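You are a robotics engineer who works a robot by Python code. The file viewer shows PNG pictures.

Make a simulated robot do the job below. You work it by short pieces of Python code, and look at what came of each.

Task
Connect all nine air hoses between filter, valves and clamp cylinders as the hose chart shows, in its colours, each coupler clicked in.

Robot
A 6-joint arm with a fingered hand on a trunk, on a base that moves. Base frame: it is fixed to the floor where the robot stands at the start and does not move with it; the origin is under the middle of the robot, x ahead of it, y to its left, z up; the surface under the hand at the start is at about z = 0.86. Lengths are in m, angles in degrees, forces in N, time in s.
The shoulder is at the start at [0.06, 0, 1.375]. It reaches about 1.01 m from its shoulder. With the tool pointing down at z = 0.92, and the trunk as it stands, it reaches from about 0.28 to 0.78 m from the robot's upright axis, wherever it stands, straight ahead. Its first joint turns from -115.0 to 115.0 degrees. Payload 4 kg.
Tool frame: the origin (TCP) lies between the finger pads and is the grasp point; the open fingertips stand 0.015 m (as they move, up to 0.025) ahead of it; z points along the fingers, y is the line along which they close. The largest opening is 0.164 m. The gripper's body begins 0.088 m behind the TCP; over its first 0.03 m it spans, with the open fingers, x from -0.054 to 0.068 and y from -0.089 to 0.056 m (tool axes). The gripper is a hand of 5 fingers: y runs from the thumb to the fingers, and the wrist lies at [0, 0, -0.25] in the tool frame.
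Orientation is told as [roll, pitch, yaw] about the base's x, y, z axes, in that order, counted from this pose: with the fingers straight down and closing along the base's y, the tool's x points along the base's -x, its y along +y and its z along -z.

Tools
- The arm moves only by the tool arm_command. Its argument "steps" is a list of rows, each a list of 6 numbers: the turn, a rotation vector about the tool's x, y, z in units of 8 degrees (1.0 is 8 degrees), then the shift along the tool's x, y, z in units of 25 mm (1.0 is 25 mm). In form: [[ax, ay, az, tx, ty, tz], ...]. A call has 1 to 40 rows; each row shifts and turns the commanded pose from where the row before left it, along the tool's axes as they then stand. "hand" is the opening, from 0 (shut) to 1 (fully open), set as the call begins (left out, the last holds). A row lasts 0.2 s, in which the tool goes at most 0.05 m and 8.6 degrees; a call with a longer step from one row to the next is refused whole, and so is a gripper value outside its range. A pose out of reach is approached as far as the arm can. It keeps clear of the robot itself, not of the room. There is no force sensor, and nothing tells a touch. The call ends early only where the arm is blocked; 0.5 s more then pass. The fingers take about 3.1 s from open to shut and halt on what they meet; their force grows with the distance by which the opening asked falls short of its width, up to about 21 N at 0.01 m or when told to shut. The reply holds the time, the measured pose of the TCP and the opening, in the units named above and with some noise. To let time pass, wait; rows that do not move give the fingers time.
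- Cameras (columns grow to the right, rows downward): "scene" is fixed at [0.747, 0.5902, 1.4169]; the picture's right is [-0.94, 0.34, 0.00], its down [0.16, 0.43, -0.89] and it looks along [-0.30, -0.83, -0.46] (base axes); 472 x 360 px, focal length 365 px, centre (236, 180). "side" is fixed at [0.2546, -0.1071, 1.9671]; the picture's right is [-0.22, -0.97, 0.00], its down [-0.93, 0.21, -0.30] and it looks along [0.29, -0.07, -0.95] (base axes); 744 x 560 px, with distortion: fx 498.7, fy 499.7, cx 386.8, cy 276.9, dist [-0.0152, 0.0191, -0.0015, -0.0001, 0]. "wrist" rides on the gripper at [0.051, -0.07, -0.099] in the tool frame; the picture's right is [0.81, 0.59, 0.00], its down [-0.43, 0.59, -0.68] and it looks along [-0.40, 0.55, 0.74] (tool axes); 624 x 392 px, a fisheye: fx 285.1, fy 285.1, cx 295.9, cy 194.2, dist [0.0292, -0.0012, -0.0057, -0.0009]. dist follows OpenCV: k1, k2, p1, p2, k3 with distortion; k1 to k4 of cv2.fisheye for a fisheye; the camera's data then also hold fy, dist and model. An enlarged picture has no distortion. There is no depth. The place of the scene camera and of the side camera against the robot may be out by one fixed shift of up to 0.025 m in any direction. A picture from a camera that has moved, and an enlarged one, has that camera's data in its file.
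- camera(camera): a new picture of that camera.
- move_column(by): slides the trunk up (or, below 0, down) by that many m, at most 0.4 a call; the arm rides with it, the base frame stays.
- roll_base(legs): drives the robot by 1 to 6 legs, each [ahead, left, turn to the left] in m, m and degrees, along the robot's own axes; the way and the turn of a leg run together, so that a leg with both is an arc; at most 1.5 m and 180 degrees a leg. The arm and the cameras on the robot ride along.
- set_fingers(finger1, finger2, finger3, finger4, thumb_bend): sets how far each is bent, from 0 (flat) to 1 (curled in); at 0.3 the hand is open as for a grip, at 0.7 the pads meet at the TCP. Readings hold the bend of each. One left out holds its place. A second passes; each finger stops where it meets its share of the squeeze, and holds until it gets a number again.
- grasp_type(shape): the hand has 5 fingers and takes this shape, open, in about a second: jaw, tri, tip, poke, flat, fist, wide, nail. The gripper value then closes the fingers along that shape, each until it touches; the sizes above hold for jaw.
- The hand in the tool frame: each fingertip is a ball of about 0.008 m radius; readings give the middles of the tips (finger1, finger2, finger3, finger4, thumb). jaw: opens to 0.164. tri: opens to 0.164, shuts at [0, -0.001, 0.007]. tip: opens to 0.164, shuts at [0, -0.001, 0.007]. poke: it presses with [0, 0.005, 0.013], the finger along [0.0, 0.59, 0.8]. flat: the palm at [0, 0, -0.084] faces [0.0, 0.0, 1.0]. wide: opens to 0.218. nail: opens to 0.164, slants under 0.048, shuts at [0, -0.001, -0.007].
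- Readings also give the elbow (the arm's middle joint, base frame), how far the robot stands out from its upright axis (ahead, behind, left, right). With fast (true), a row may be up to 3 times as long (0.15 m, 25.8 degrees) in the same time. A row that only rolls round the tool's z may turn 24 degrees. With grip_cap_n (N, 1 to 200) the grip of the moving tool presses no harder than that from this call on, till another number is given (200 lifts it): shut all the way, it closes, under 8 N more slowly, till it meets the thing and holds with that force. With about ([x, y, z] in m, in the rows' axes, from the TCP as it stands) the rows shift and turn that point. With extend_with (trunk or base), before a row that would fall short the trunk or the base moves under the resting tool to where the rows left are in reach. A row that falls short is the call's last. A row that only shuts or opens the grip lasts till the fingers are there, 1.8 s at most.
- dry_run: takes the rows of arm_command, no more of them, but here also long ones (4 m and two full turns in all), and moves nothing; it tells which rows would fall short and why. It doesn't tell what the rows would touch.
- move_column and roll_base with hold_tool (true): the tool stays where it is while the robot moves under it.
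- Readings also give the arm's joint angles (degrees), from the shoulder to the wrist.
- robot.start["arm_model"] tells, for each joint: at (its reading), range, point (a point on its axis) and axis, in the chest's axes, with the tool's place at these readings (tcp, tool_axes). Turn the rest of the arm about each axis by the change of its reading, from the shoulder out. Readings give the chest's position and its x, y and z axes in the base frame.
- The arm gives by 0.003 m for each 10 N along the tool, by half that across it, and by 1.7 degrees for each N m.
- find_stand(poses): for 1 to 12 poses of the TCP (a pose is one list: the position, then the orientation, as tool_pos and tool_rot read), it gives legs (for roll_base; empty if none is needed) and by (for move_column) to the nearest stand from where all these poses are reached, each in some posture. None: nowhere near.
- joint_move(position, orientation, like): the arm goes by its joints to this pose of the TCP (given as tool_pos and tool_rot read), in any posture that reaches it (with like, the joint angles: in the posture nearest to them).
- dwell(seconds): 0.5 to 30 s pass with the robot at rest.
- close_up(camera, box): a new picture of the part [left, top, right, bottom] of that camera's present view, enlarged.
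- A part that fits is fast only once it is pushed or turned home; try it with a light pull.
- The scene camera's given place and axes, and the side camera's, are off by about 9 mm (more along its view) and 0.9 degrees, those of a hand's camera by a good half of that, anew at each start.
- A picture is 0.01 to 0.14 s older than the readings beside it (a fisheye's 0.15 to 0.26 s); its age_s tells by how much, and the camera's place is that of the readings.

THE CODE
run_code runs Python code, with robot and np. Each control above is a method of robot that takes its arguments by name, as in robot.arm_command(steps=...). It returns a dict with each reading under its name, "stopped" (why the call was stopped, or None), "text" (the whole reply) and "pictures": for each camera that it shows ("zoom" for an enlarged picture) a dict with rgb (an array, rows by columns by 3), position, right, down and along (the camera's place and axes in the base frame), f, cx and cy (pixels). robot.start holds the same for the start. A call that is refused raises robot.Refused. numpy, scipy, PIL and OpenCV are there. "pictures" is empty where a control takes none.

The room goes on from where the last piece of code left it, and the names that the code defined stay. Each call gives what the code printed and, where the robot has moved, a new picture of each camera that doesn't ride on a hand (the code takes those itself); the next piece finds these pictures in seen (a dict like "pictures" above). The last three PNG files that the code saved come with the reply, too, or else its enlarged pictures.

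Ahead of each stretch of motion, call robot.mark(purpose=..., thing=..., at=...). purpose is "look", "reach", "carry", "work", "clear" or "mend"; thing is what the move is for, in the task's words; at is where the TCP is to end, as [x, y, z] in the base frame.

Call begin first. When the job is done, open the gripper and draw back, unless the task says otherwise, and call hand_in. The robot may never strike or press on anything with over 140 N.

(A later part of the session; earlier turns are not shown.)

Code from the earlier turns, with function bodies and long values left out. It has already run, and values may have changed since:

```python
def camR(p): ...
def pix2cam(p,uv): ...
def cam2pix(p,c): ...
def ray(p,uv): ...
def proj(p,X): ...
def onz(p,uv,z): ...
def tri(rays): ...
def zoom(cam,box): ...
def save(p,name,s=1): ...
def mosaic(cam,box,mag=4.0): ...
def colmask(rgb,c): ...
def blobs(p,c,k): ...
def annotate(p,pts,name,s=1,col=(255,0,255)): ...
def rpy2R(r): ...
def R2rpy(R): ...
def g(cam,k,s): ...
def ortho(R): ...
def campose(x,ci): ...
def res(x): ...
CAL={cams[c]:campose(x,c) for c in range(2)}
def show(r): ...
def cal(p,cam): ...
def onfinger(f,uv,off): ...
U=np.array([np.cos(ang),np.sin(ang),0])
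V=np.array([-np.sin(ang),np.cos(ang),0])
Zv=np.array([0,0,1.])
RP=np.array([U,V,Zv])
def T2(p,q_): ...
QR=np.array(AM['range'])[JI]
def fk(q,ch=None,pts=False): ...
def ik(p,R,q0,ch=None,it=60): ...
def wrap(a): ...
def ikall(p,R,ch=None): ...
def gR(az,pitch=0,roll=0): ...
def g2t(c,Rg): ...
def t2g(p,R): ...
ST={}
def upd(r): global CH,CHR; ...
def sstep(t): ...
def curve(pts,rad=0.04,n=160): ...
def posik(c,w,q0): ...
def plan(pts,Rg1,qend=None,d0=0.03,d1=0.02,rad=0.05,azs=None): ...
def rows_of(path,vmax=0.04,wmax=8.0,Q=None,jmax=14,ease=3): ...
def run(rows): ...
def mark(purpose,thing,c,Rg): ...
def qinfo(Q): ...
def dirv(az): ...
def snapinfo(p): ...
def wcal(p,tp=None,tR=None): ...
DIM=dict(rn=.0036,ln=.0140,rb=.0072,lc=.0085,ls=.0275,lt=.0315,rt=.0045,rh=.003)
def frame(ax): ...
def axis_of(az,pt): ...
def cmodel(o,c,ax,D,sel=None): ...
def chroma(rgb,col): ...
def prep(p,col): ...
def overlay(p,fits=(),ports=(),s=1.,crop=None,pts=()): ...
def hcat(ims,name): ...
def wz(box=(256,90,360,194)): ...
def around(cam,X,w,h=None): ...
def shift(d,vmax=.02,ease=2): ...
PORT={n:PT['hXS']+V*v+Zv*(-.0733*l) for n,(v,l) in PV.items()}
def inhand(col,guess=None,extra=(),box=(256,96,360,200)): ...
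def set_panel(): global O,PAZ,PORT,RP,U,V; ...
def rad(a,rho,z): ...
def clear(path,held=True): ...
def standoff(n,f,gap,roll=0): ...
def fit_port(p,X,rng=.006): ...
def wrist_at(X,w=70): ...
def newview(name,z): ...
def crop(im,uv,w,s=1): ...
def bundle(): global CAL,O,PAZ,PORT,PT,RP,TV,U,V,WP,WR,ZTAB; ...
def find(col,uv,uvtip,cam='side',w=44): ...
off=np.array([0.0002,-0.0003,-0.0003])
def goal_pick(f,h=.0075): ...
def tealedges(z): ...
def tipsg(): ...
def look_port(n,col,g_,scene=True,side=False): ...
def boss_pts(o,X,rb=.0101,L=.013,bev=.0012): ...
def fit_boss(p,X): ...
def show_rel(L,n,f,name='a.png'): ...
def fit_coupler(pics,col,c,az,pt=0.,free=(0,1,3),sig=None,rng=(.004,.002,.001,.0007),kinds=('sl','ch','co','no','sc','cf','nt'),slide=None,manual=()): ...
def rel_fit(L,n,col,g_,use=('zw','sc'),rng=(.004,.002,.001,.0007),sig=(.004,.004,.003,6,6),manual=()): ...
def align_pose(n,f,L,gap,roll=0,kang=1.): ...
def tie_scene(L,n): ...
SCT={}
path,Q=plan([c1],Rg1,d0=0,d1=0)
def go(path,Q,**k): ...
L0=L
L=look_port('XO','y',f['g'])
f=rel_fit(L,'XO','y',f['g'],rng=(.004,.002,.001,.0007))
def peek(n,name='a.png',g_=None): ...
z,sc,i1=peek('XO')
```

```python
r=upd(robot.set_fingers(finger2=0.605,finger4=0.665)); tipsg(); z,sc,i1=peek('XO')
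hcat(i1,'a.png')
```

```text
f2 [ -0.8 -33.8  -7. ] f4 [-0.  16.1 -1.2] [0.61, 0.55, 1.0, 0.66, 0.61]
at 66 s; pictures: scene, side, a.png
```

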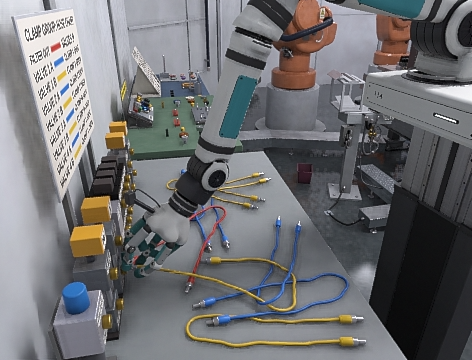

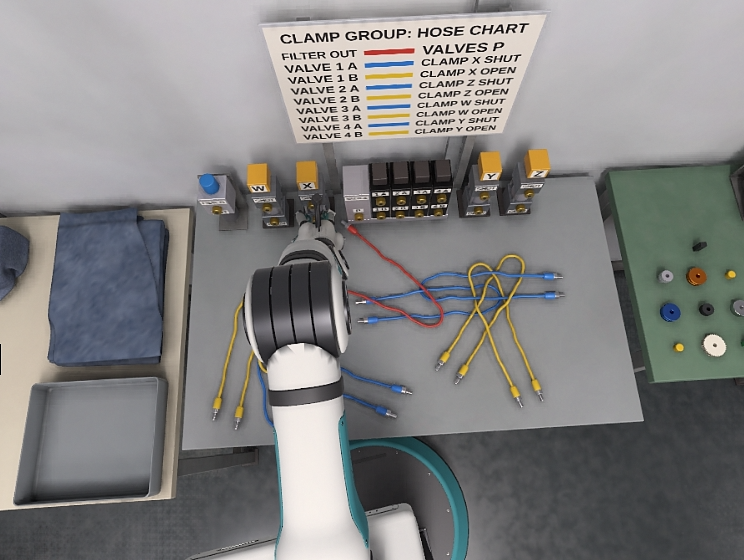

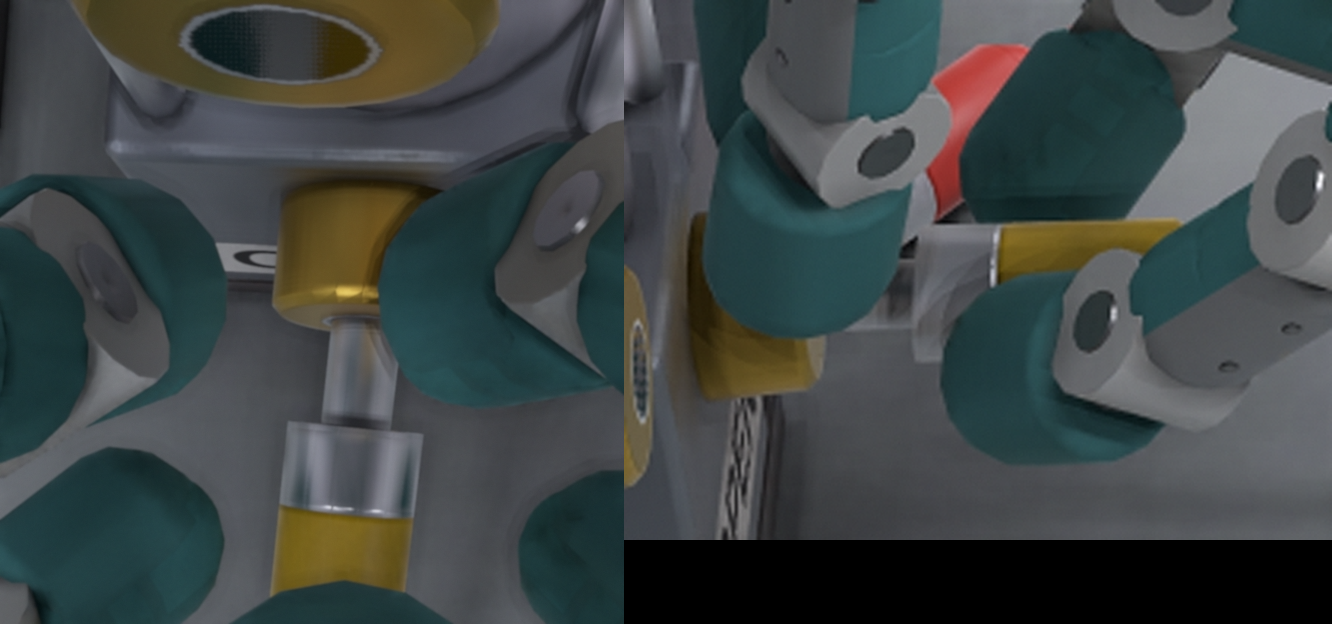

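```python
off=off+L['d']*.7
cg=PORT['XO']-U*.055-Zv*.005-V*.001; Rg1=gR(PAZ)
path,Q=plan([cg-off],Rg1,d0=.004,d1=.003); qinfo(Q)
r=go(path,Q,vmax=.008,wmax=3); tipsg()
def look_in(n,col,depth=.004,pt=4,az=0):
    """pose of a coupler that sticks in port n"""
    z=wz((250,40,370,200)); zw=wcal(z,ST['cp']+off,ST['cR']); sc=around('scene',PORT[n]-U*.028,min(70,365*.105/np.linalg.norm(PORT[n]-CAL['scene'][0]))); sc['position']=sc['position']+SCT.get(n,np.zeros(3))
    b=fit_boss(zw,PORT[n]); d=PORT[n]-b['X'] if b and b['n']>=12 else np.zeros(3); zw['position']=zw['position']+d
    ax=axis_of(PAZ+az,pt); f=fit_coupler([zw,sc],col,PORT[n]-ax*(.016-depth),PAZ+az,pt,free=(0,1,2,3,4),sig=(.003,.002,.002,5,5),slide=.0025,kinds=('sl','ch','co','sc','cf'))
    ax=axis_of(f['az'],f['pt']); f['rear']=RP@(f['c']-ax*DIM['lt']-PORT[n]); f['front']=RP@(f['c']-PORT[n])
    print('cam shift',np.round(RP@d*1000,1),'collar',np.round(f['front']*1000,1),'rear',np.round(f['rear']*1000,1),'yaw %.1f pitch %.1f'%(f['az']-PAZ,f['pt']),f['n'],round(f['inl'],2))
    L=dict(z=z,zw=zw,sc=sc,d=d); show_rel(L,n,f); return f,L
f,L=look_in('XO','y')
```

```text
q min [  1.  67.  93. -21. -37. 141.] max [  6.  68. 100.  11. -22. 168.] end [  1.  68. 100.  11. -37. 141.] ok True
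t 67.8 pinch [ 0.7076 -0.0347  0.9053] err(mm,g-frame) [-0.7  2.7  1.3] rot [ 0.19 -0.17  0.11] q [  0.8  68.2 100.3  10.5 -36.8 141.5]
  f2 [ -2.4 -27.2  -2.5] f4 [-0.  16.1 -1.2] [0.61, 0.6, 1.0, 0.66, 0.61]
cam shift [0.9 0.8 0.5] collar [-11.1   0.3  -1.6] rear [-42.9   1.6  -4.6] yaw -2.4 pitch 5.4 [34, 32] 0.94
at 68 s; pictures: scene, side, a.png
```

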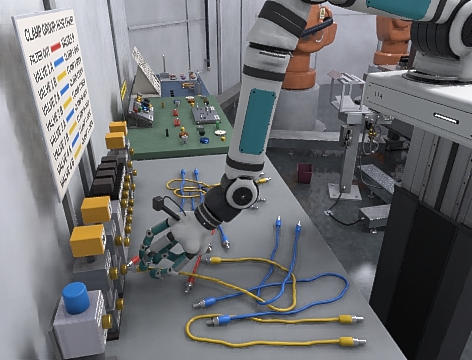

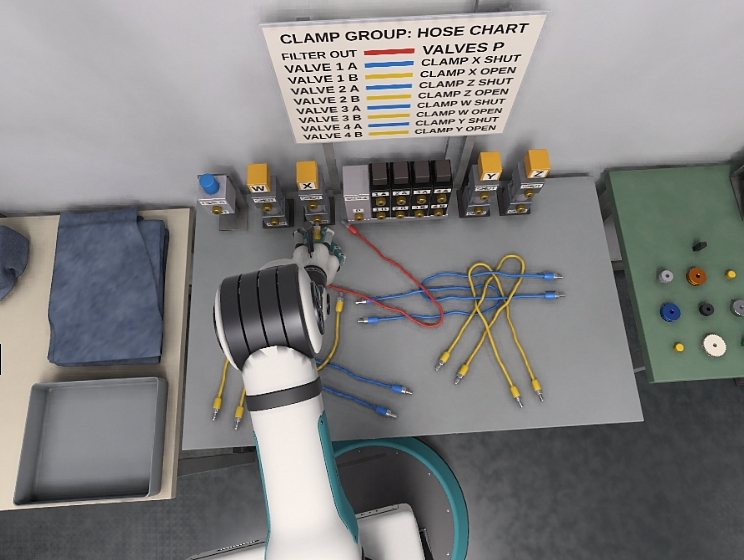

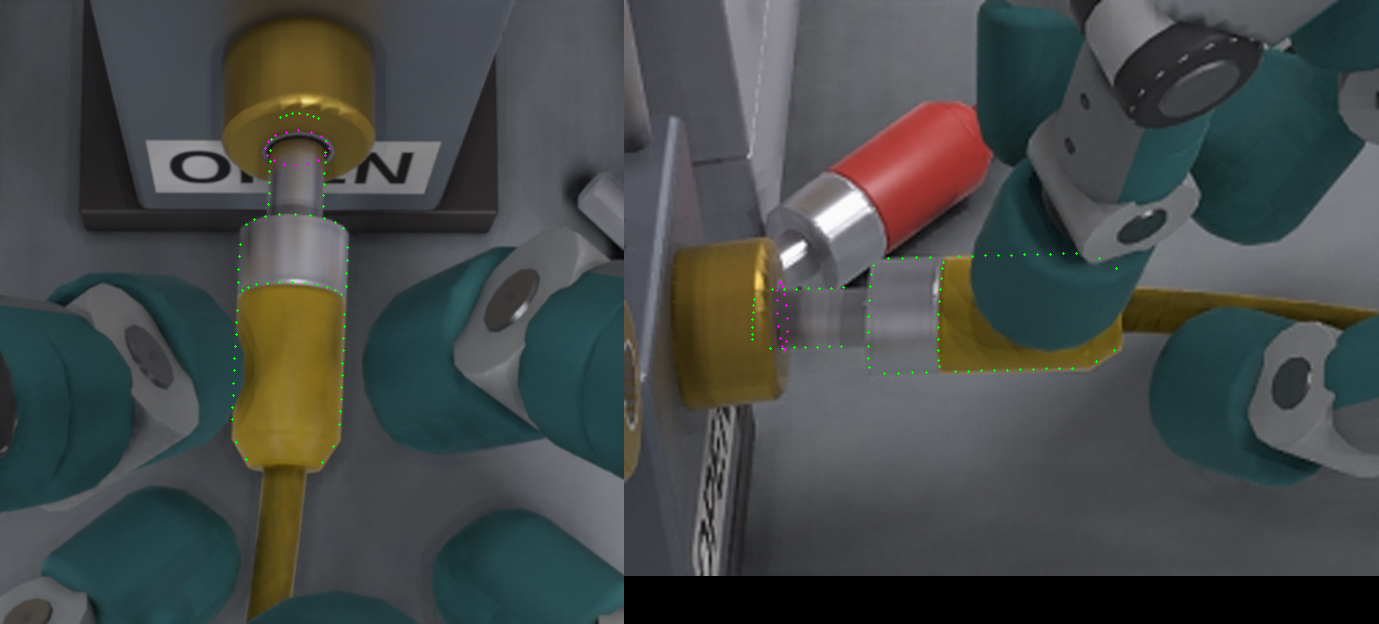

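```python
def here(L=None):
    cc,Rg=t2g(ST['cp']+off+(L['d'] if L else 0),ST['cR']); return cc
now=RP@(here(L)-PORT['XO']); print(now*1000)
r=shift(RP.T@(np.array([-.052,.0025,-.007])-now),vmax=.004,ease=1)
r=upd(robot.set_fingers(finger2=0.69,finger4=0.69)); tipsg()
z,sc,i1=peek('XO')
cc,Rg=t2g(ST['cp'],ST['cR'])
path,Q=plan([cc+U*.003+Zv*.004-V*.0018,cc+U*.009+Zv*.0055-V*.0023],Rg,rad=.003)
r=go(path,Q,vmax=.002,ease=1); tipsg()
f,L=look_in('XO','y',depth=.008,pt=1); hcat(i1,'b.png')
```

```text
[-54.1133  -0.1937  -4.525 ]
t 68.4 pinch [ 0.7129 -0.034   0.9018] err(mm,g-frame) [2.3 1.6 0.3] rot [ 0.19 -0.17  0.11] q [  0.6  68.6  99.5  10.9 -36.5 141.4]
  f2 [  1.3 -12.6   0.1] f4 [1.  8.9 1.1] [0.61, 0.66, 1.0, 0.68, 0.61]
t 71.2 pinch [ 0.7169 -0.0365  0.9057] err(mm,g-frame) [-2.2  2.1 -1.3] rot [0.13 0.2  0.04] q [  0.9  68.2  98.7  10.8 -35.  141.1]
  f2 [ 1.4 -9.8  1.1] f4 [1.  8.9 1.1] [0.61, 0.69, 1.0, 0.69, 0.61]
cam shift [-1.5  0.9 -0.8] collar [-10.3   0.2  -0.1] rear [-42.3   0.3  -1. ] yaw -0.2 pitch 1.6 [40, 16] 0.95
at 71 s; pictures: scene, side, a.png, b.png
```

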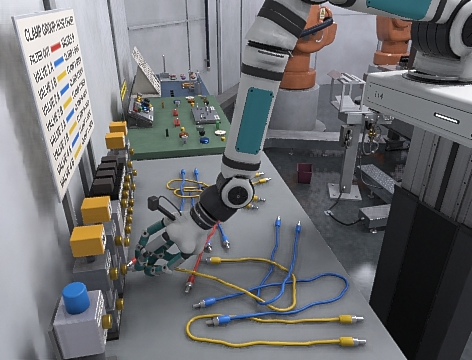

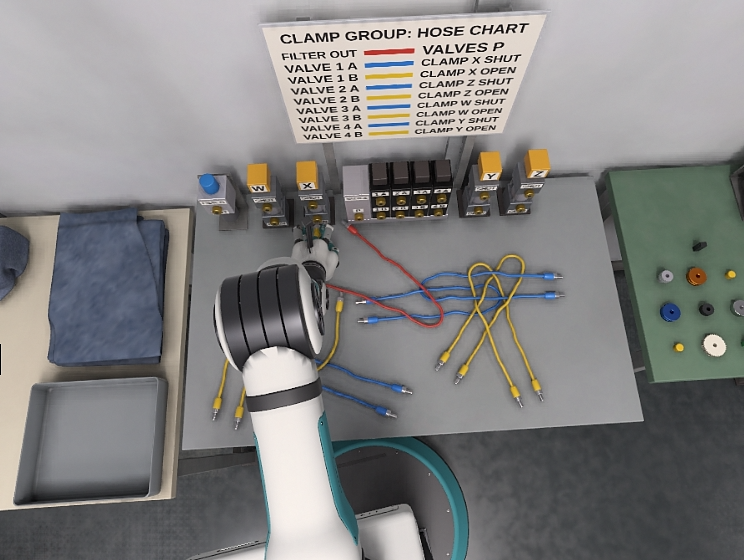

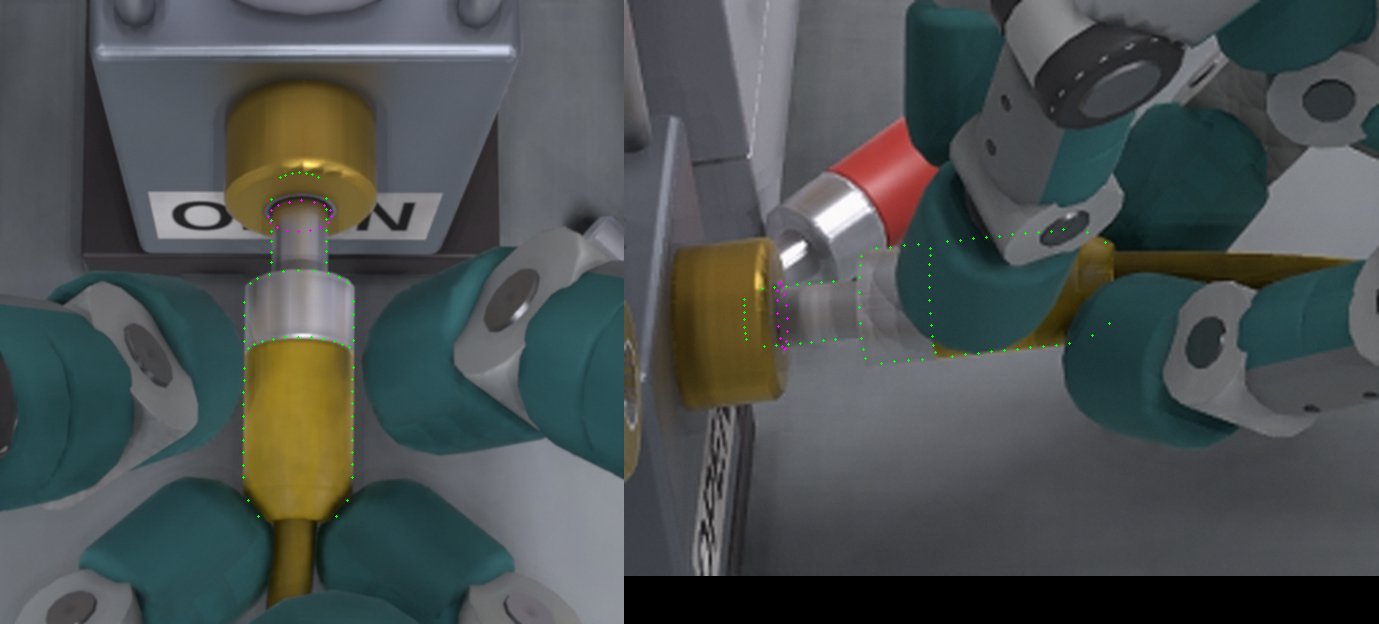

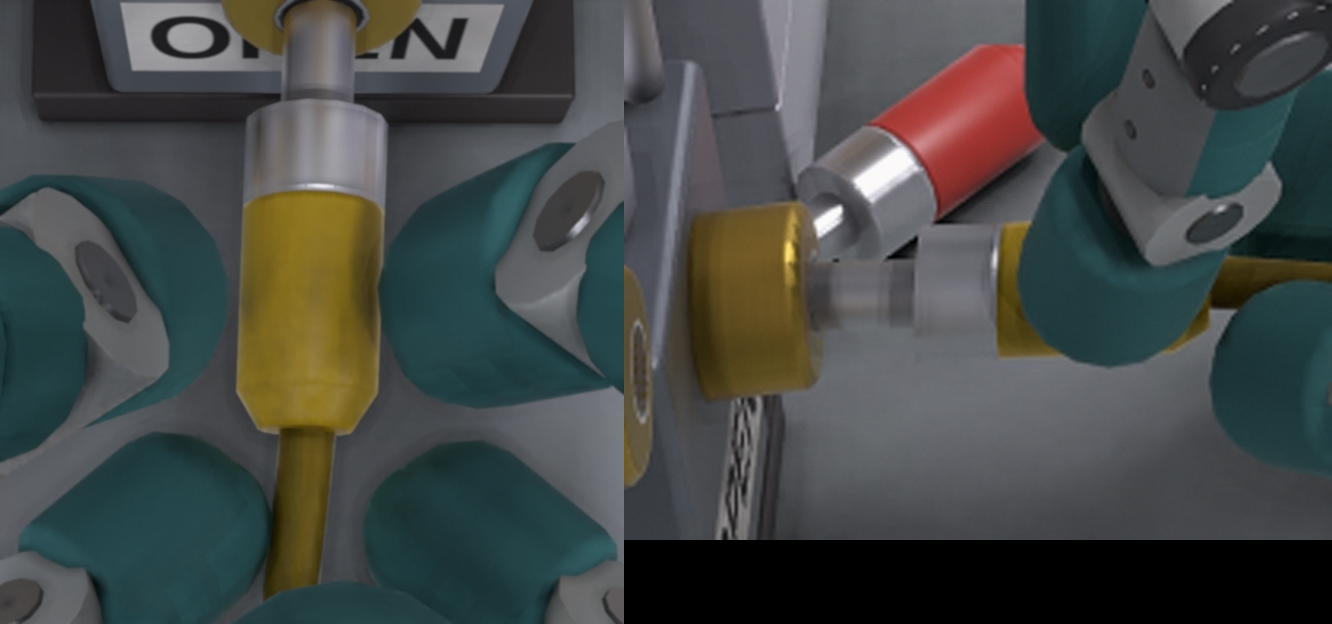

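```python
r=shift(U*.004,vmax=.002,ease=1); tipsg()
f,L=look_in('XO','y',depth=.007,pt=1)
```

```text
t 72.3 pinch [ 0.7214 -0.0374  0.9065] err(mm,g-frame) [-1.6  1.9 -0.5] rot [0.13 0.2  0.04] q [  1.   68.4  98.   10.9 -34.6 140.9]
  f2 [ 3.2 -9.2  2.8] f4 [1.2 9.8 3.2] [0.61, 0.69, 1.0, 0.69, 0.61]
cam shift [-2.   0.9 -1. ] collar [-5.6  0.   0.2] rear [-37.6   0.4   1. ] yaw -0.7 pitch -1.4 [37, 9] 0.88
at 72 s; pictures: scene, side, a.png
```

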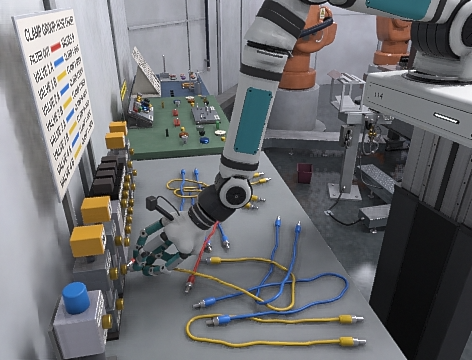

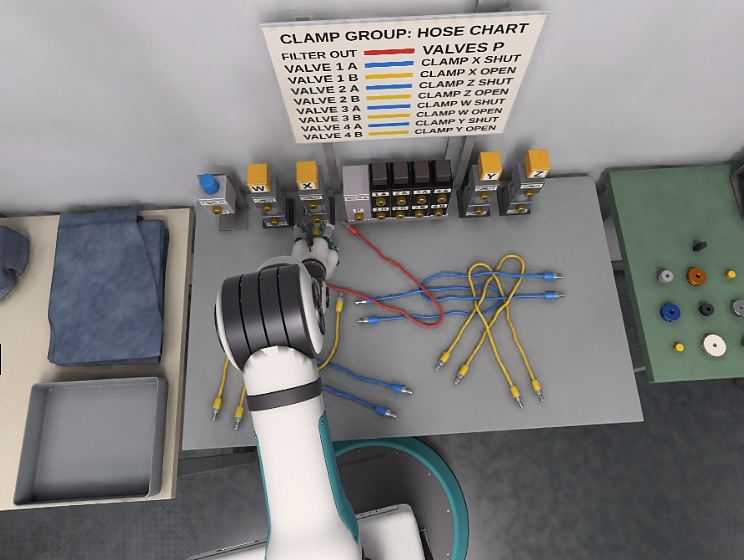

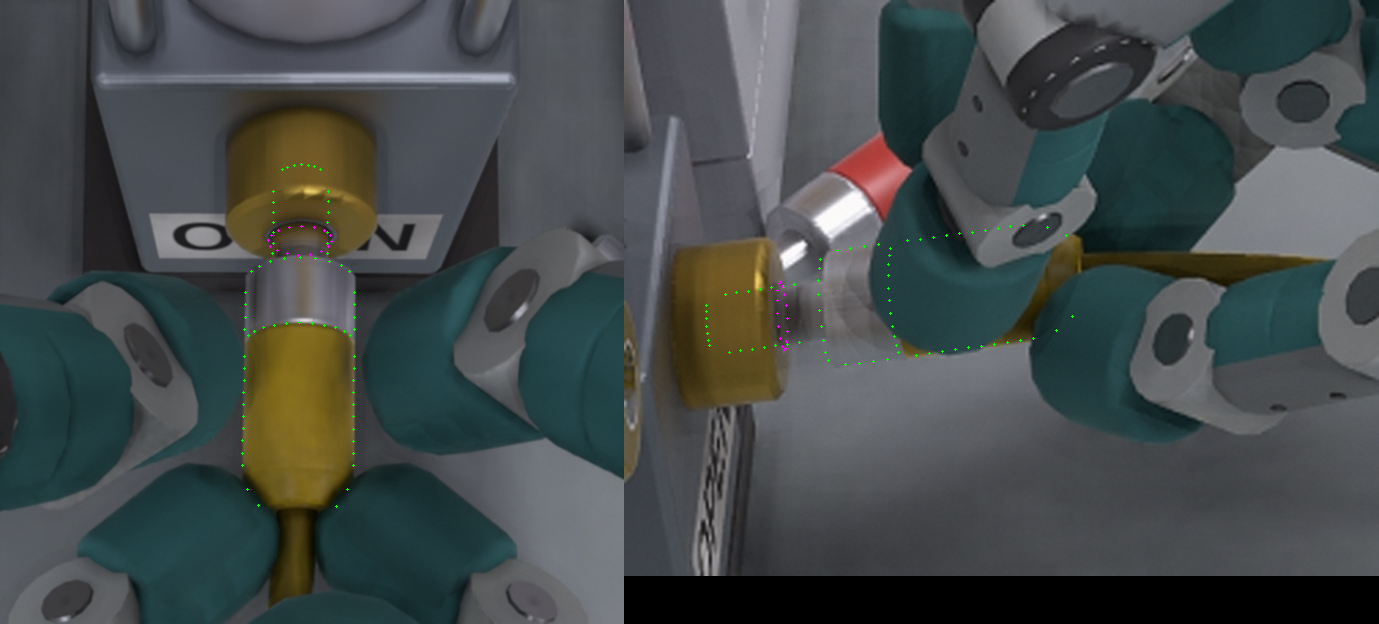

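```python
r=shift(U*.0065-Zv*.001,vmax=.002,ease=1); tipsg()
f,L=look_in('XO','y',depth=.014,pt=0)
```

```text
t 73.5 pinch [ 0.7282 -0.0376  0.9054] err(mm,g-frame) [-1.4  2.9 -0.6] rot [0.25 0.16 0.08] q [  1.1  69.   96.5  10.9 -33.6 140.7]
  f2 [ -0.7 -11.5  -2.4] f4 [ 0.7 10.4 -2.2] [0.61, 0.67, 1.0, 0.67, 0.61]
cam shift [-1.   1.1 -0.5] collar [-4.7  0.3  1. ] rear [-36.7   0.7  -0.9] yaw -0.9 pitch 3.3 [45, 9] 0.97
at 74 s; pictures: scene, side, a.png
```

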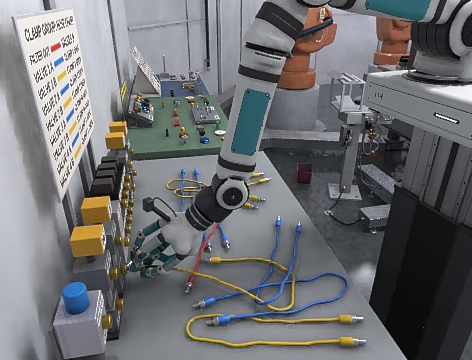

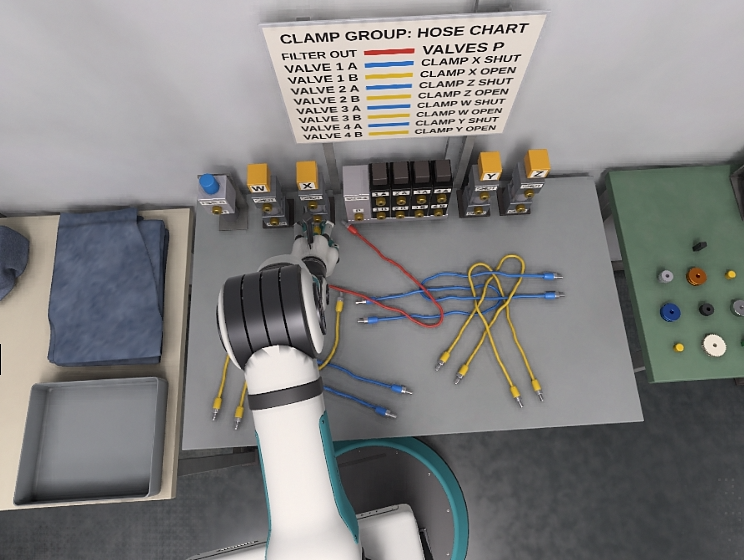

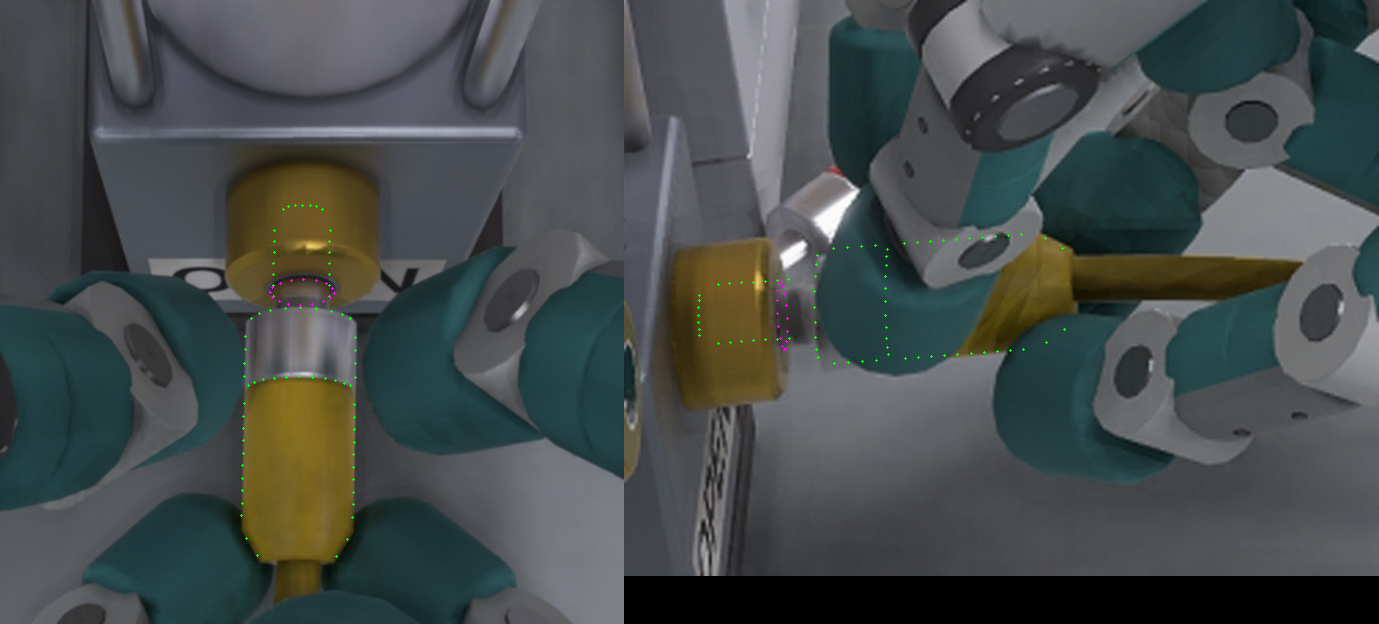

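```python
Lp=L; dfree=RP.T@np.array([.0009,.0009,.0005])
r=upd(robot.set_fingers(finger2=0.645,finger4=0.645)); tipsg()
off=off+dfree
Rg1=gR(PAZ,24); cg=PORT['XO']-U*.0445-Zv*.002
path,Q=plan([cg-off],Rg1,d0=0,d1=0); qinfo(Q); clear(path,False)
r=go(path,Q,vmax=.005,wmax=5); tipsg()
def look_in(n,col,depth=.004,pt=4,az=0,name='a.png'):
    X=PORT[n]-U*.022; z=wrist_at(X,120); zw=wcal(z,ST['cp']+off,ST['cR']); sc=around('scene',PORT[n]-U*.028,min(70,365*.105/np.linalg.norm(PORT[n]-CAL['scene'][0]))); sc['position']=sc['position']+SCT.get(n,np.zeros(3))
    b=fit_boss(zw,PORT[n]); d=PORT[n]-b['X'] if b and b['n']>=12 else np.zeros(3); zw['position']=zw['position']+d
    ax=axis_of(PAZ+az,pt); f=fit_coupler([zw,sc],col,PORT[n]-ax*(.016-depth),PAZ+az,pt,free=(0,1,2,3,4),sig=(.003,.001,.001,3,3),slide=.0025,kinds=('sl','ch','co','sc','cf'))
    ax=axis_of(f['az'],f['pt']); f['rear']=RP@(f['c']-ax*DIM['lt']-PORT[n]); f['front']=RP@(f['c']-PORT[n])
    print('cam shift',np.round(RP@d*1000,1),'collar',np.round(f['front']*1000,1),'rear',np.round(f['rear']*1000,1),'yaw %.1f pitch %.1f'%(f['az']-PAZ,f['pt']),f['n'],round(f['inl'],2))
    L=dict(z=z,zw=zw,sc=sc,d=d); show_rel(L,n,f,name); return f,L
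f,L=look_in('XO','y',depth=.011,pt=1)
```

```text
f2 [ -1.  -19.5  -0.5] f4 [-0.9 19.1 -0.6] [0.61, 0.64, 1.0, 0.64, 0.61]
q min [  0.  69.  96.  10. -69. 140.] max [  1.  81.  98.  11. -34. 143.] end [  0.  81.  96.  10. -69. 143.] ok True
max u (mm) [ -3.  -4.  -6.  -9. -11. -14. -17. -20. -22. -25. -27.] worst -3
min h (mm) [35. 35. 35. 35. 35. 35. 35. 35. 31. 27. 24.] worst 24
nose pitch [0, 1, 4, 6, 9, 12, 15, 18, 20, 22, 24]
t 76.7 pinch [ 0.718  -0.0362  0.9061] err(mm,g-frame) [ 0.2  2.8 -0.5] rot [0.1  0.03 0.02] q [ -0.3  80.7  96.1   9.9 -69.  143.6]
  f2 [ -1.  -19.5  -0.5] f4 [-0.9 19.1 -0.6] [0.61, 0.64, 1.0, 0.64, 0.61]
cam shift [-0.4  0.3 -0.4] collar [-4.8  0.5  0.6] rear [-36.8   0.8   0.1] yaw -0.4 pitch 0.9 [34, 32] 0.96
at 77 s; pictures: scene, side, a.png
```

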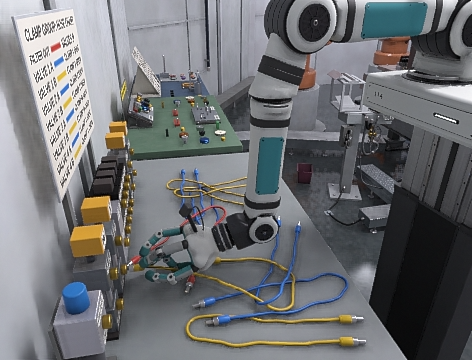

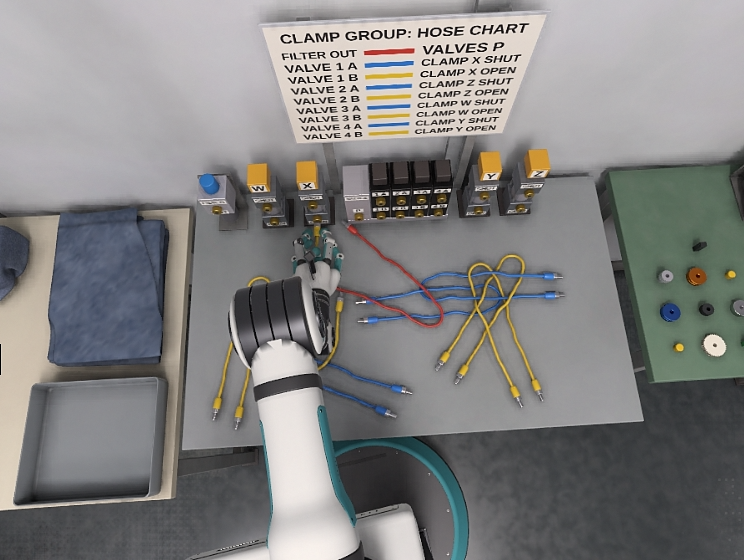

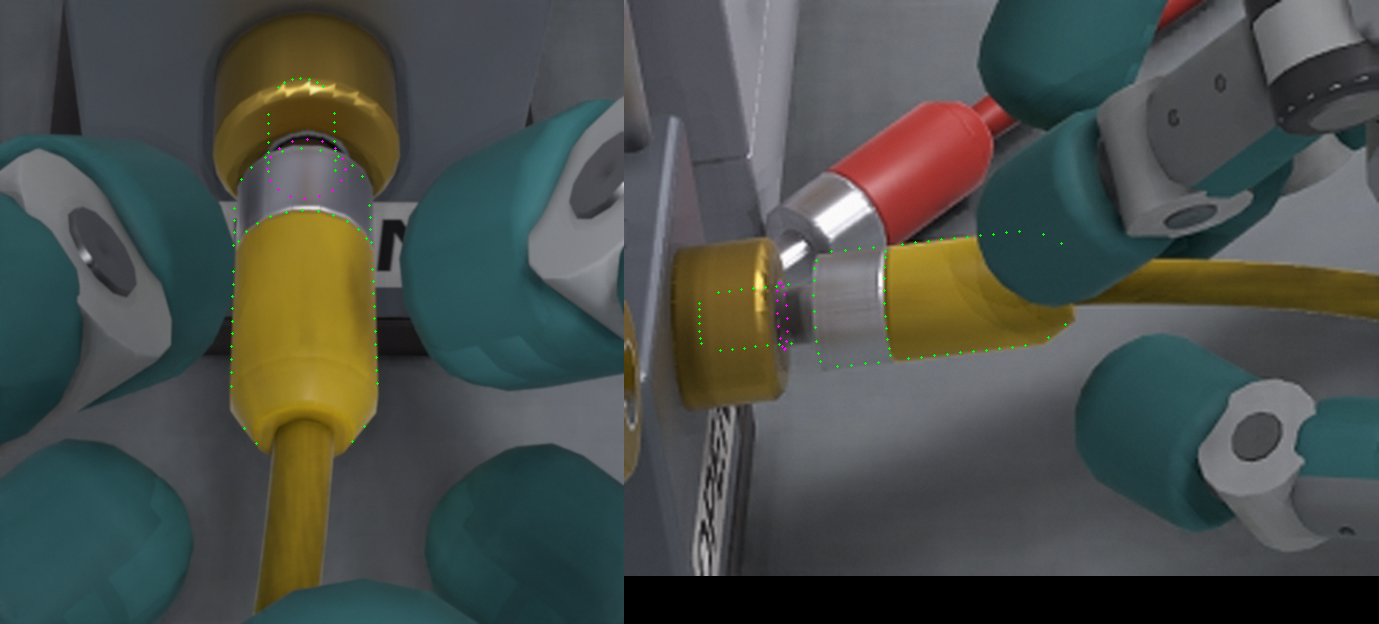

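```python
r=upd(robot.set_fingers(finger2=0.70,finger4=0.70)); r=upd(robot.dwell(seconds=.5)); tipsg()
def tips_port(n,d):
    X=ST['tips']@ST['cR'].T+ST['cp']+off+d; t=(X-PORT[n])@RP.T; print('   tips u,v,z',np.round(t[1]*1000,1),np.round(t[3]*1000,1),ST['bend']); return t
tips_port('XO',L['d'])
for k,du in enumerate((.006,.003,.003)):
    r=shift(U*du,vmax=.002,ease=1)
    f,L=look_in('XO','y',depth=.016+f['front'][0],pt=0,name='abc'[k]+'.png'); t=tips_port('XO',L['d'])
    if abs(t[[1,3],2].mean())>.003 or f['front'][0]>-.002: break
```

```text
f2 [  1.2 -10.    0.8] f4 [1.4 9.4 0.5] [0.61, 0.68, 1.0, 0.68, 0.61]
   tips u,v,z [-44.1  -9.8  -1.2] [-43.8   9.7  -1.4] [0.61, 0.68, 1.0, 0.68, 0.61]
t 79.5 pinch [ 0.7201 -0.0376  0.9044] err(mm,g-frame) [-3.9  1.8 -0.5] rot [-0.03  0.17  0.07] q [ -0.2  80.7  95.6   9.8 -68.2 143.5]
cam shift [ 1.1 -0.3  1.1] collar [-4.8 -0.3 -0. ] rear [-36.8  -0.6  -0.1] yaw 0.6 pitch 0.1 [23, 33] 0.92
   tips u,v,z [-36.2 -10.    0.9] [-36.7   9.2   0. ] [0.61, 0.69, 1.0, 0.68, 0.61]
t 80.2 pinch [ 0.7221 -0.0374  0.9051] err(mm,g-frame) [-4.6  2.4  0.5] rot [-0.11  0.34 -0.02] q [ -0.1  80.8  95.1   9.7 -67.7 143.4]
cam shift [0. 0. 0.] collar [-4.6 -0.1 -0.2] rear [-36.6  -0.2  -0.9] yaw 0.1 pitch 1.1 [22, 32] 0.93
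   tips u,v,z [-35.2  -8.5  -1. ] [-34.8   9.6  -1. ] [0.61, 0.69, 1.0, 0.68, 0.61]
t 81.1 pinch [ 0.7225 -0.0375  0.9046] err(mm,g-frame) [-7.1  2.3  1.2] rot [0.11 0.36 0.22] q [  0.   81.   94.8   9.7 -67.4 143.4]
cam shift [0. 0. 0.] collar [-3.7  0.  -0.4] rear [-35.7   0.2  -1.7] yaw -0.3 pitch 2.4 [12, 33] 0.92
   tips u,v,z [-32.2  -8.5  -1. ] [-31.6  10.9  -1.7] [0.61, 0.69, 1.0, 0.68, 0.61]
at 81 s; pictures: scene, side, a.png, b.png, c.png
```

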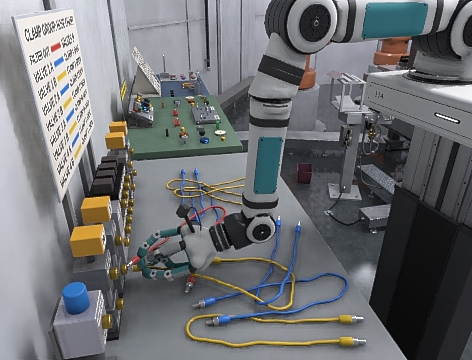

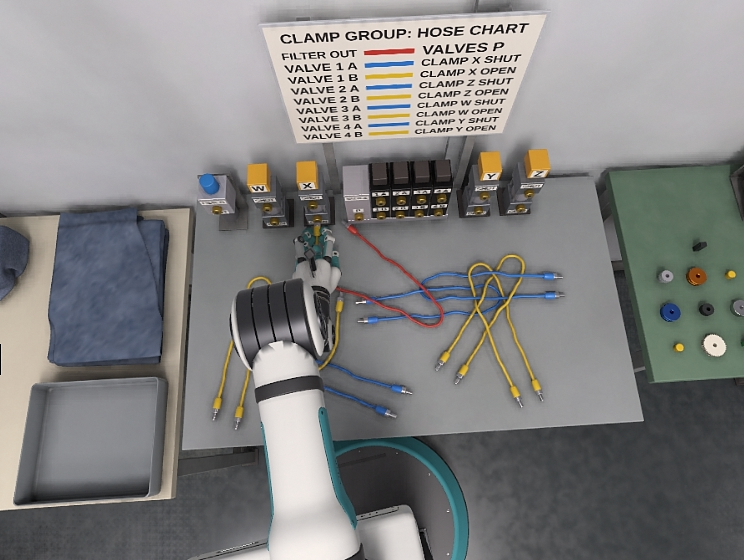

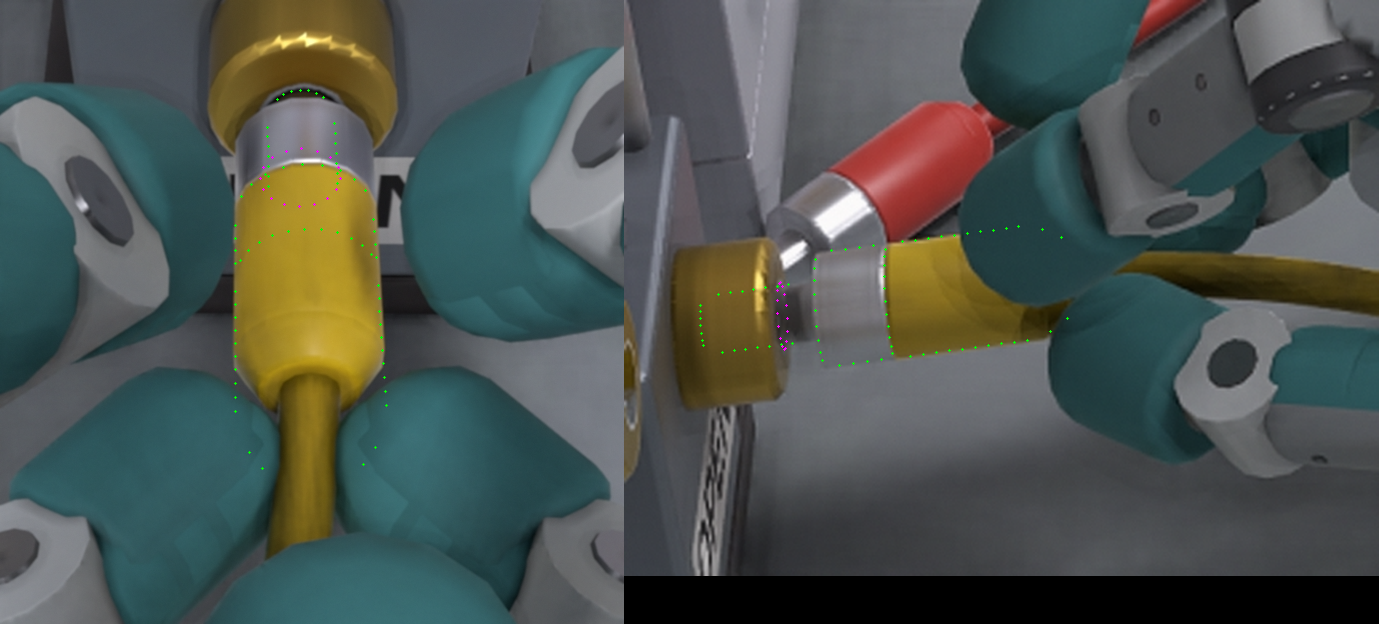

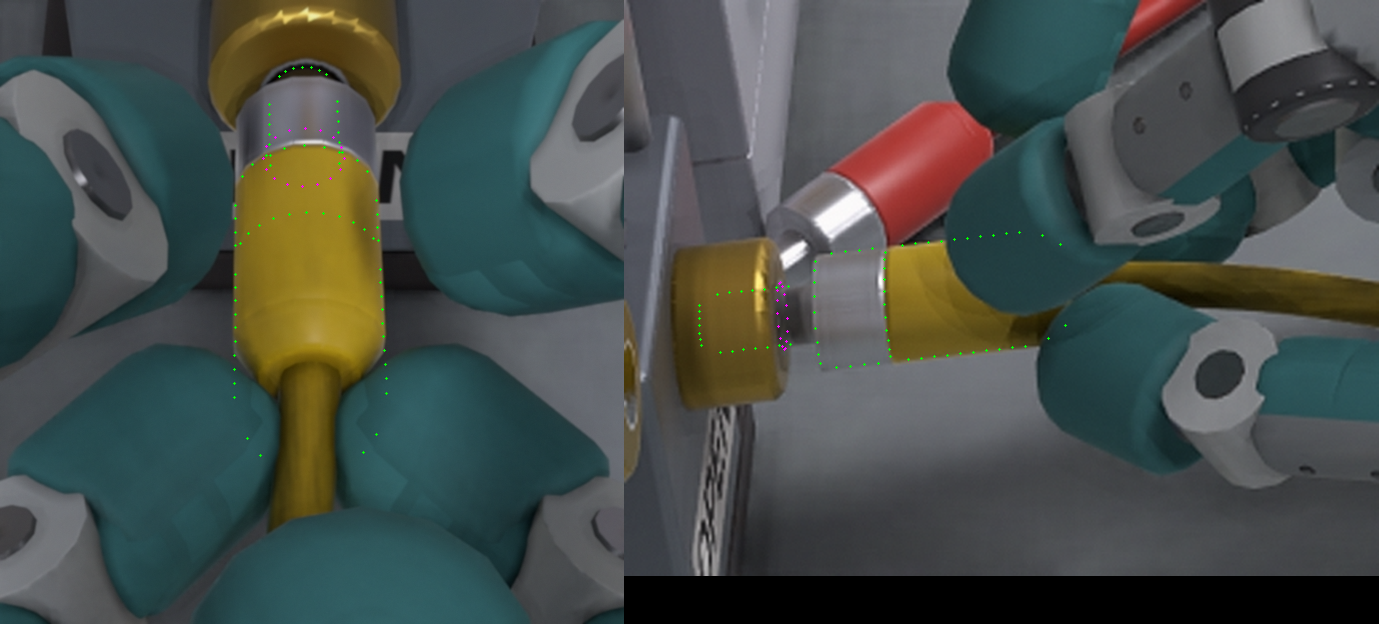

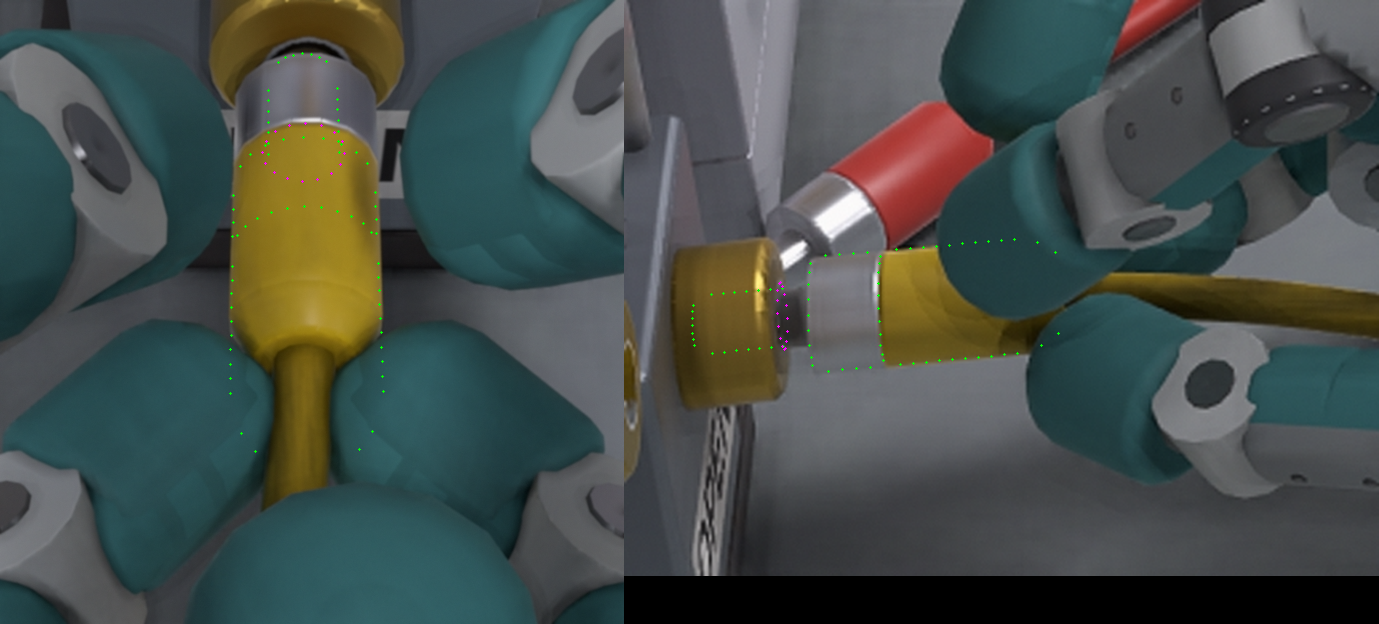

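```python
def collar_u(n,col,u0,name=None):
    sc=around('scene',PORT[n]-U*.028,min(70,365*.105/np.linalg.norm(PORT[n]-CAL['scene'][0]))); sc['position']=sc['position']+SCT.get(n,np.zeros(3))
    f=fit_coupler([sc],col,PORT[n]+U*u0,PAZ,0,free=(0,1,2,4),sig=(.004,.0007,.0005,1,3),kinds=('sl','co','sc'))
    u=(f['c']-PORT[n])@U; give=RP@(ST['p']-ST['cp']); print('   collar u %.1f pitch %.1f'%(u*1000,f['pt']),f['n'],'give',np.round(give*1000,1)); return u,overlay(sc,[f],s=1.3)
ims=[]; u=-.0037
for k,d in enumerate((U*.003+Zv*.0008,U*.003)):
    r=shift(d,vmax=.002,ease=1); tipsg(); u,im=collar_u('XO','y',u+.001); ims.append(im)
    if u>-.0012: break
hcat(ims+[overlay(wrist_at(PORT['XO']-U*.015,120))],'a.png')
```

```text
t 82.2 pinch [ 0.728  -0.0403  0.9063] err(mm,g-frame) [-4.2  0.4  0.8] rot [0.15 0.3  0.04] q [  0.1  80.9  94.3   9.6 -66.9 143.3]
  f2 [  2.  -10.7   1.2] f4 [0.5 7.9 0.3] [0.61, 0.67, 1.0, 0.69, 0.61]
   collar u -3.0 pitch -2.2 [27] give [-4.1  0.4 -1. ]
t 83.0 pinch [ 0.7291 -0.0393  0.9064] err(mm,g-frame) [-6.   1.6  1.8] rot [ 0.07  0.54 -0.  ] q [  0.1  81.   93.9   9.7 -66.5 143.2]
  f2 [  2.5 -10.5   1.6] f4 [0.8 7.5 0.3] [0.61, 0.68, 1.0, 0.69, 0.61]
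   collar u -1.5 pitch -2.4 [26] give [-6.2  1.6 -0.8]
at 83 s; pictures: scene, side, a.png
```

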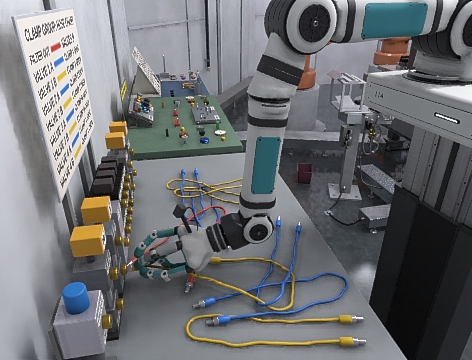

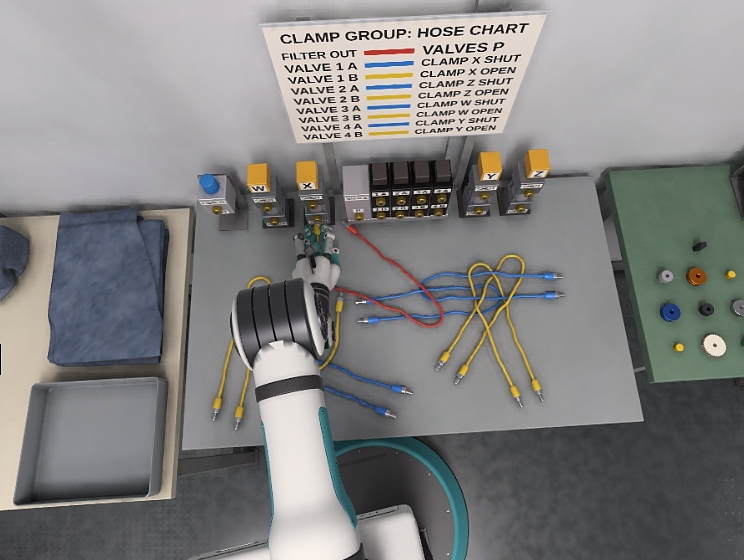

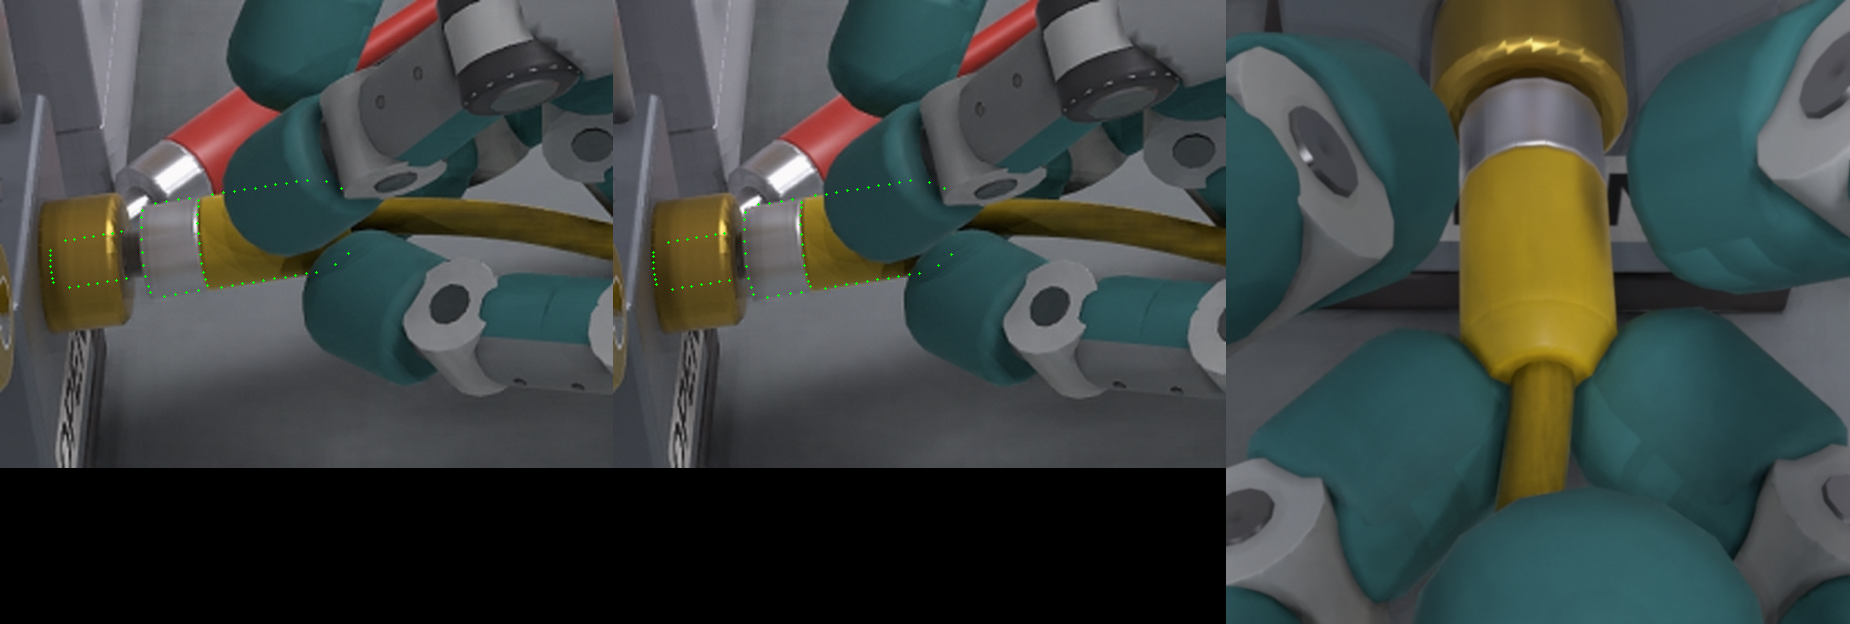

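```python
ims=[]
for k,d in enumerate((U*.003-Zv*.0005,U*.002)):
    u0=u; r=shift(d,vmax=.002,ease=1); tipsg(); u,im=collar_u('XO','y',min(u+.001,0)); ims.append(im)
    if u-u0<.0003: break
hcat(ims+[overlay(wrist_at(PORT['XO']-U*.015,120))],'a.png')
```

```text
t 83.8 pinch [ 0.7317 -0.0391  0.9041] err(mm,g-frame) [-7.1  2.2  0.3] rot [ 0.07  0.54 -0.  ] q [  0.1  81.2  93.3   9.6 -66.1 143.1]
  f2 [ 1.1 -9.7 -0.1] f4 [ 0.7  9.9 -0.6] [0.61, 0.68, 1.0, 0.68, 0.61]
   collar u 0.3 pitch -0.6 [26] give [-6.7  2.2 -2.6]
t 84.4 pinch [ 0.731  -0.0399  0.9036] err(mm,g-frame) [-9.6  1.3  0.8] rot [-0.    0.87  0.01] q [  0.2  81.3  93.2   9.5 -65.8 143.1]
  f2 [ 1.7 -9.6  0.8] f4 [ 2.1 10.1  0.7] [0.61, 0.69, 1.0, 0.68, 0.61]
   collar u 0.4 pitch -0.3 [22] give [-9.1  1.3 -3.1]
at 84 s; pictures: scene, side, a.png
```

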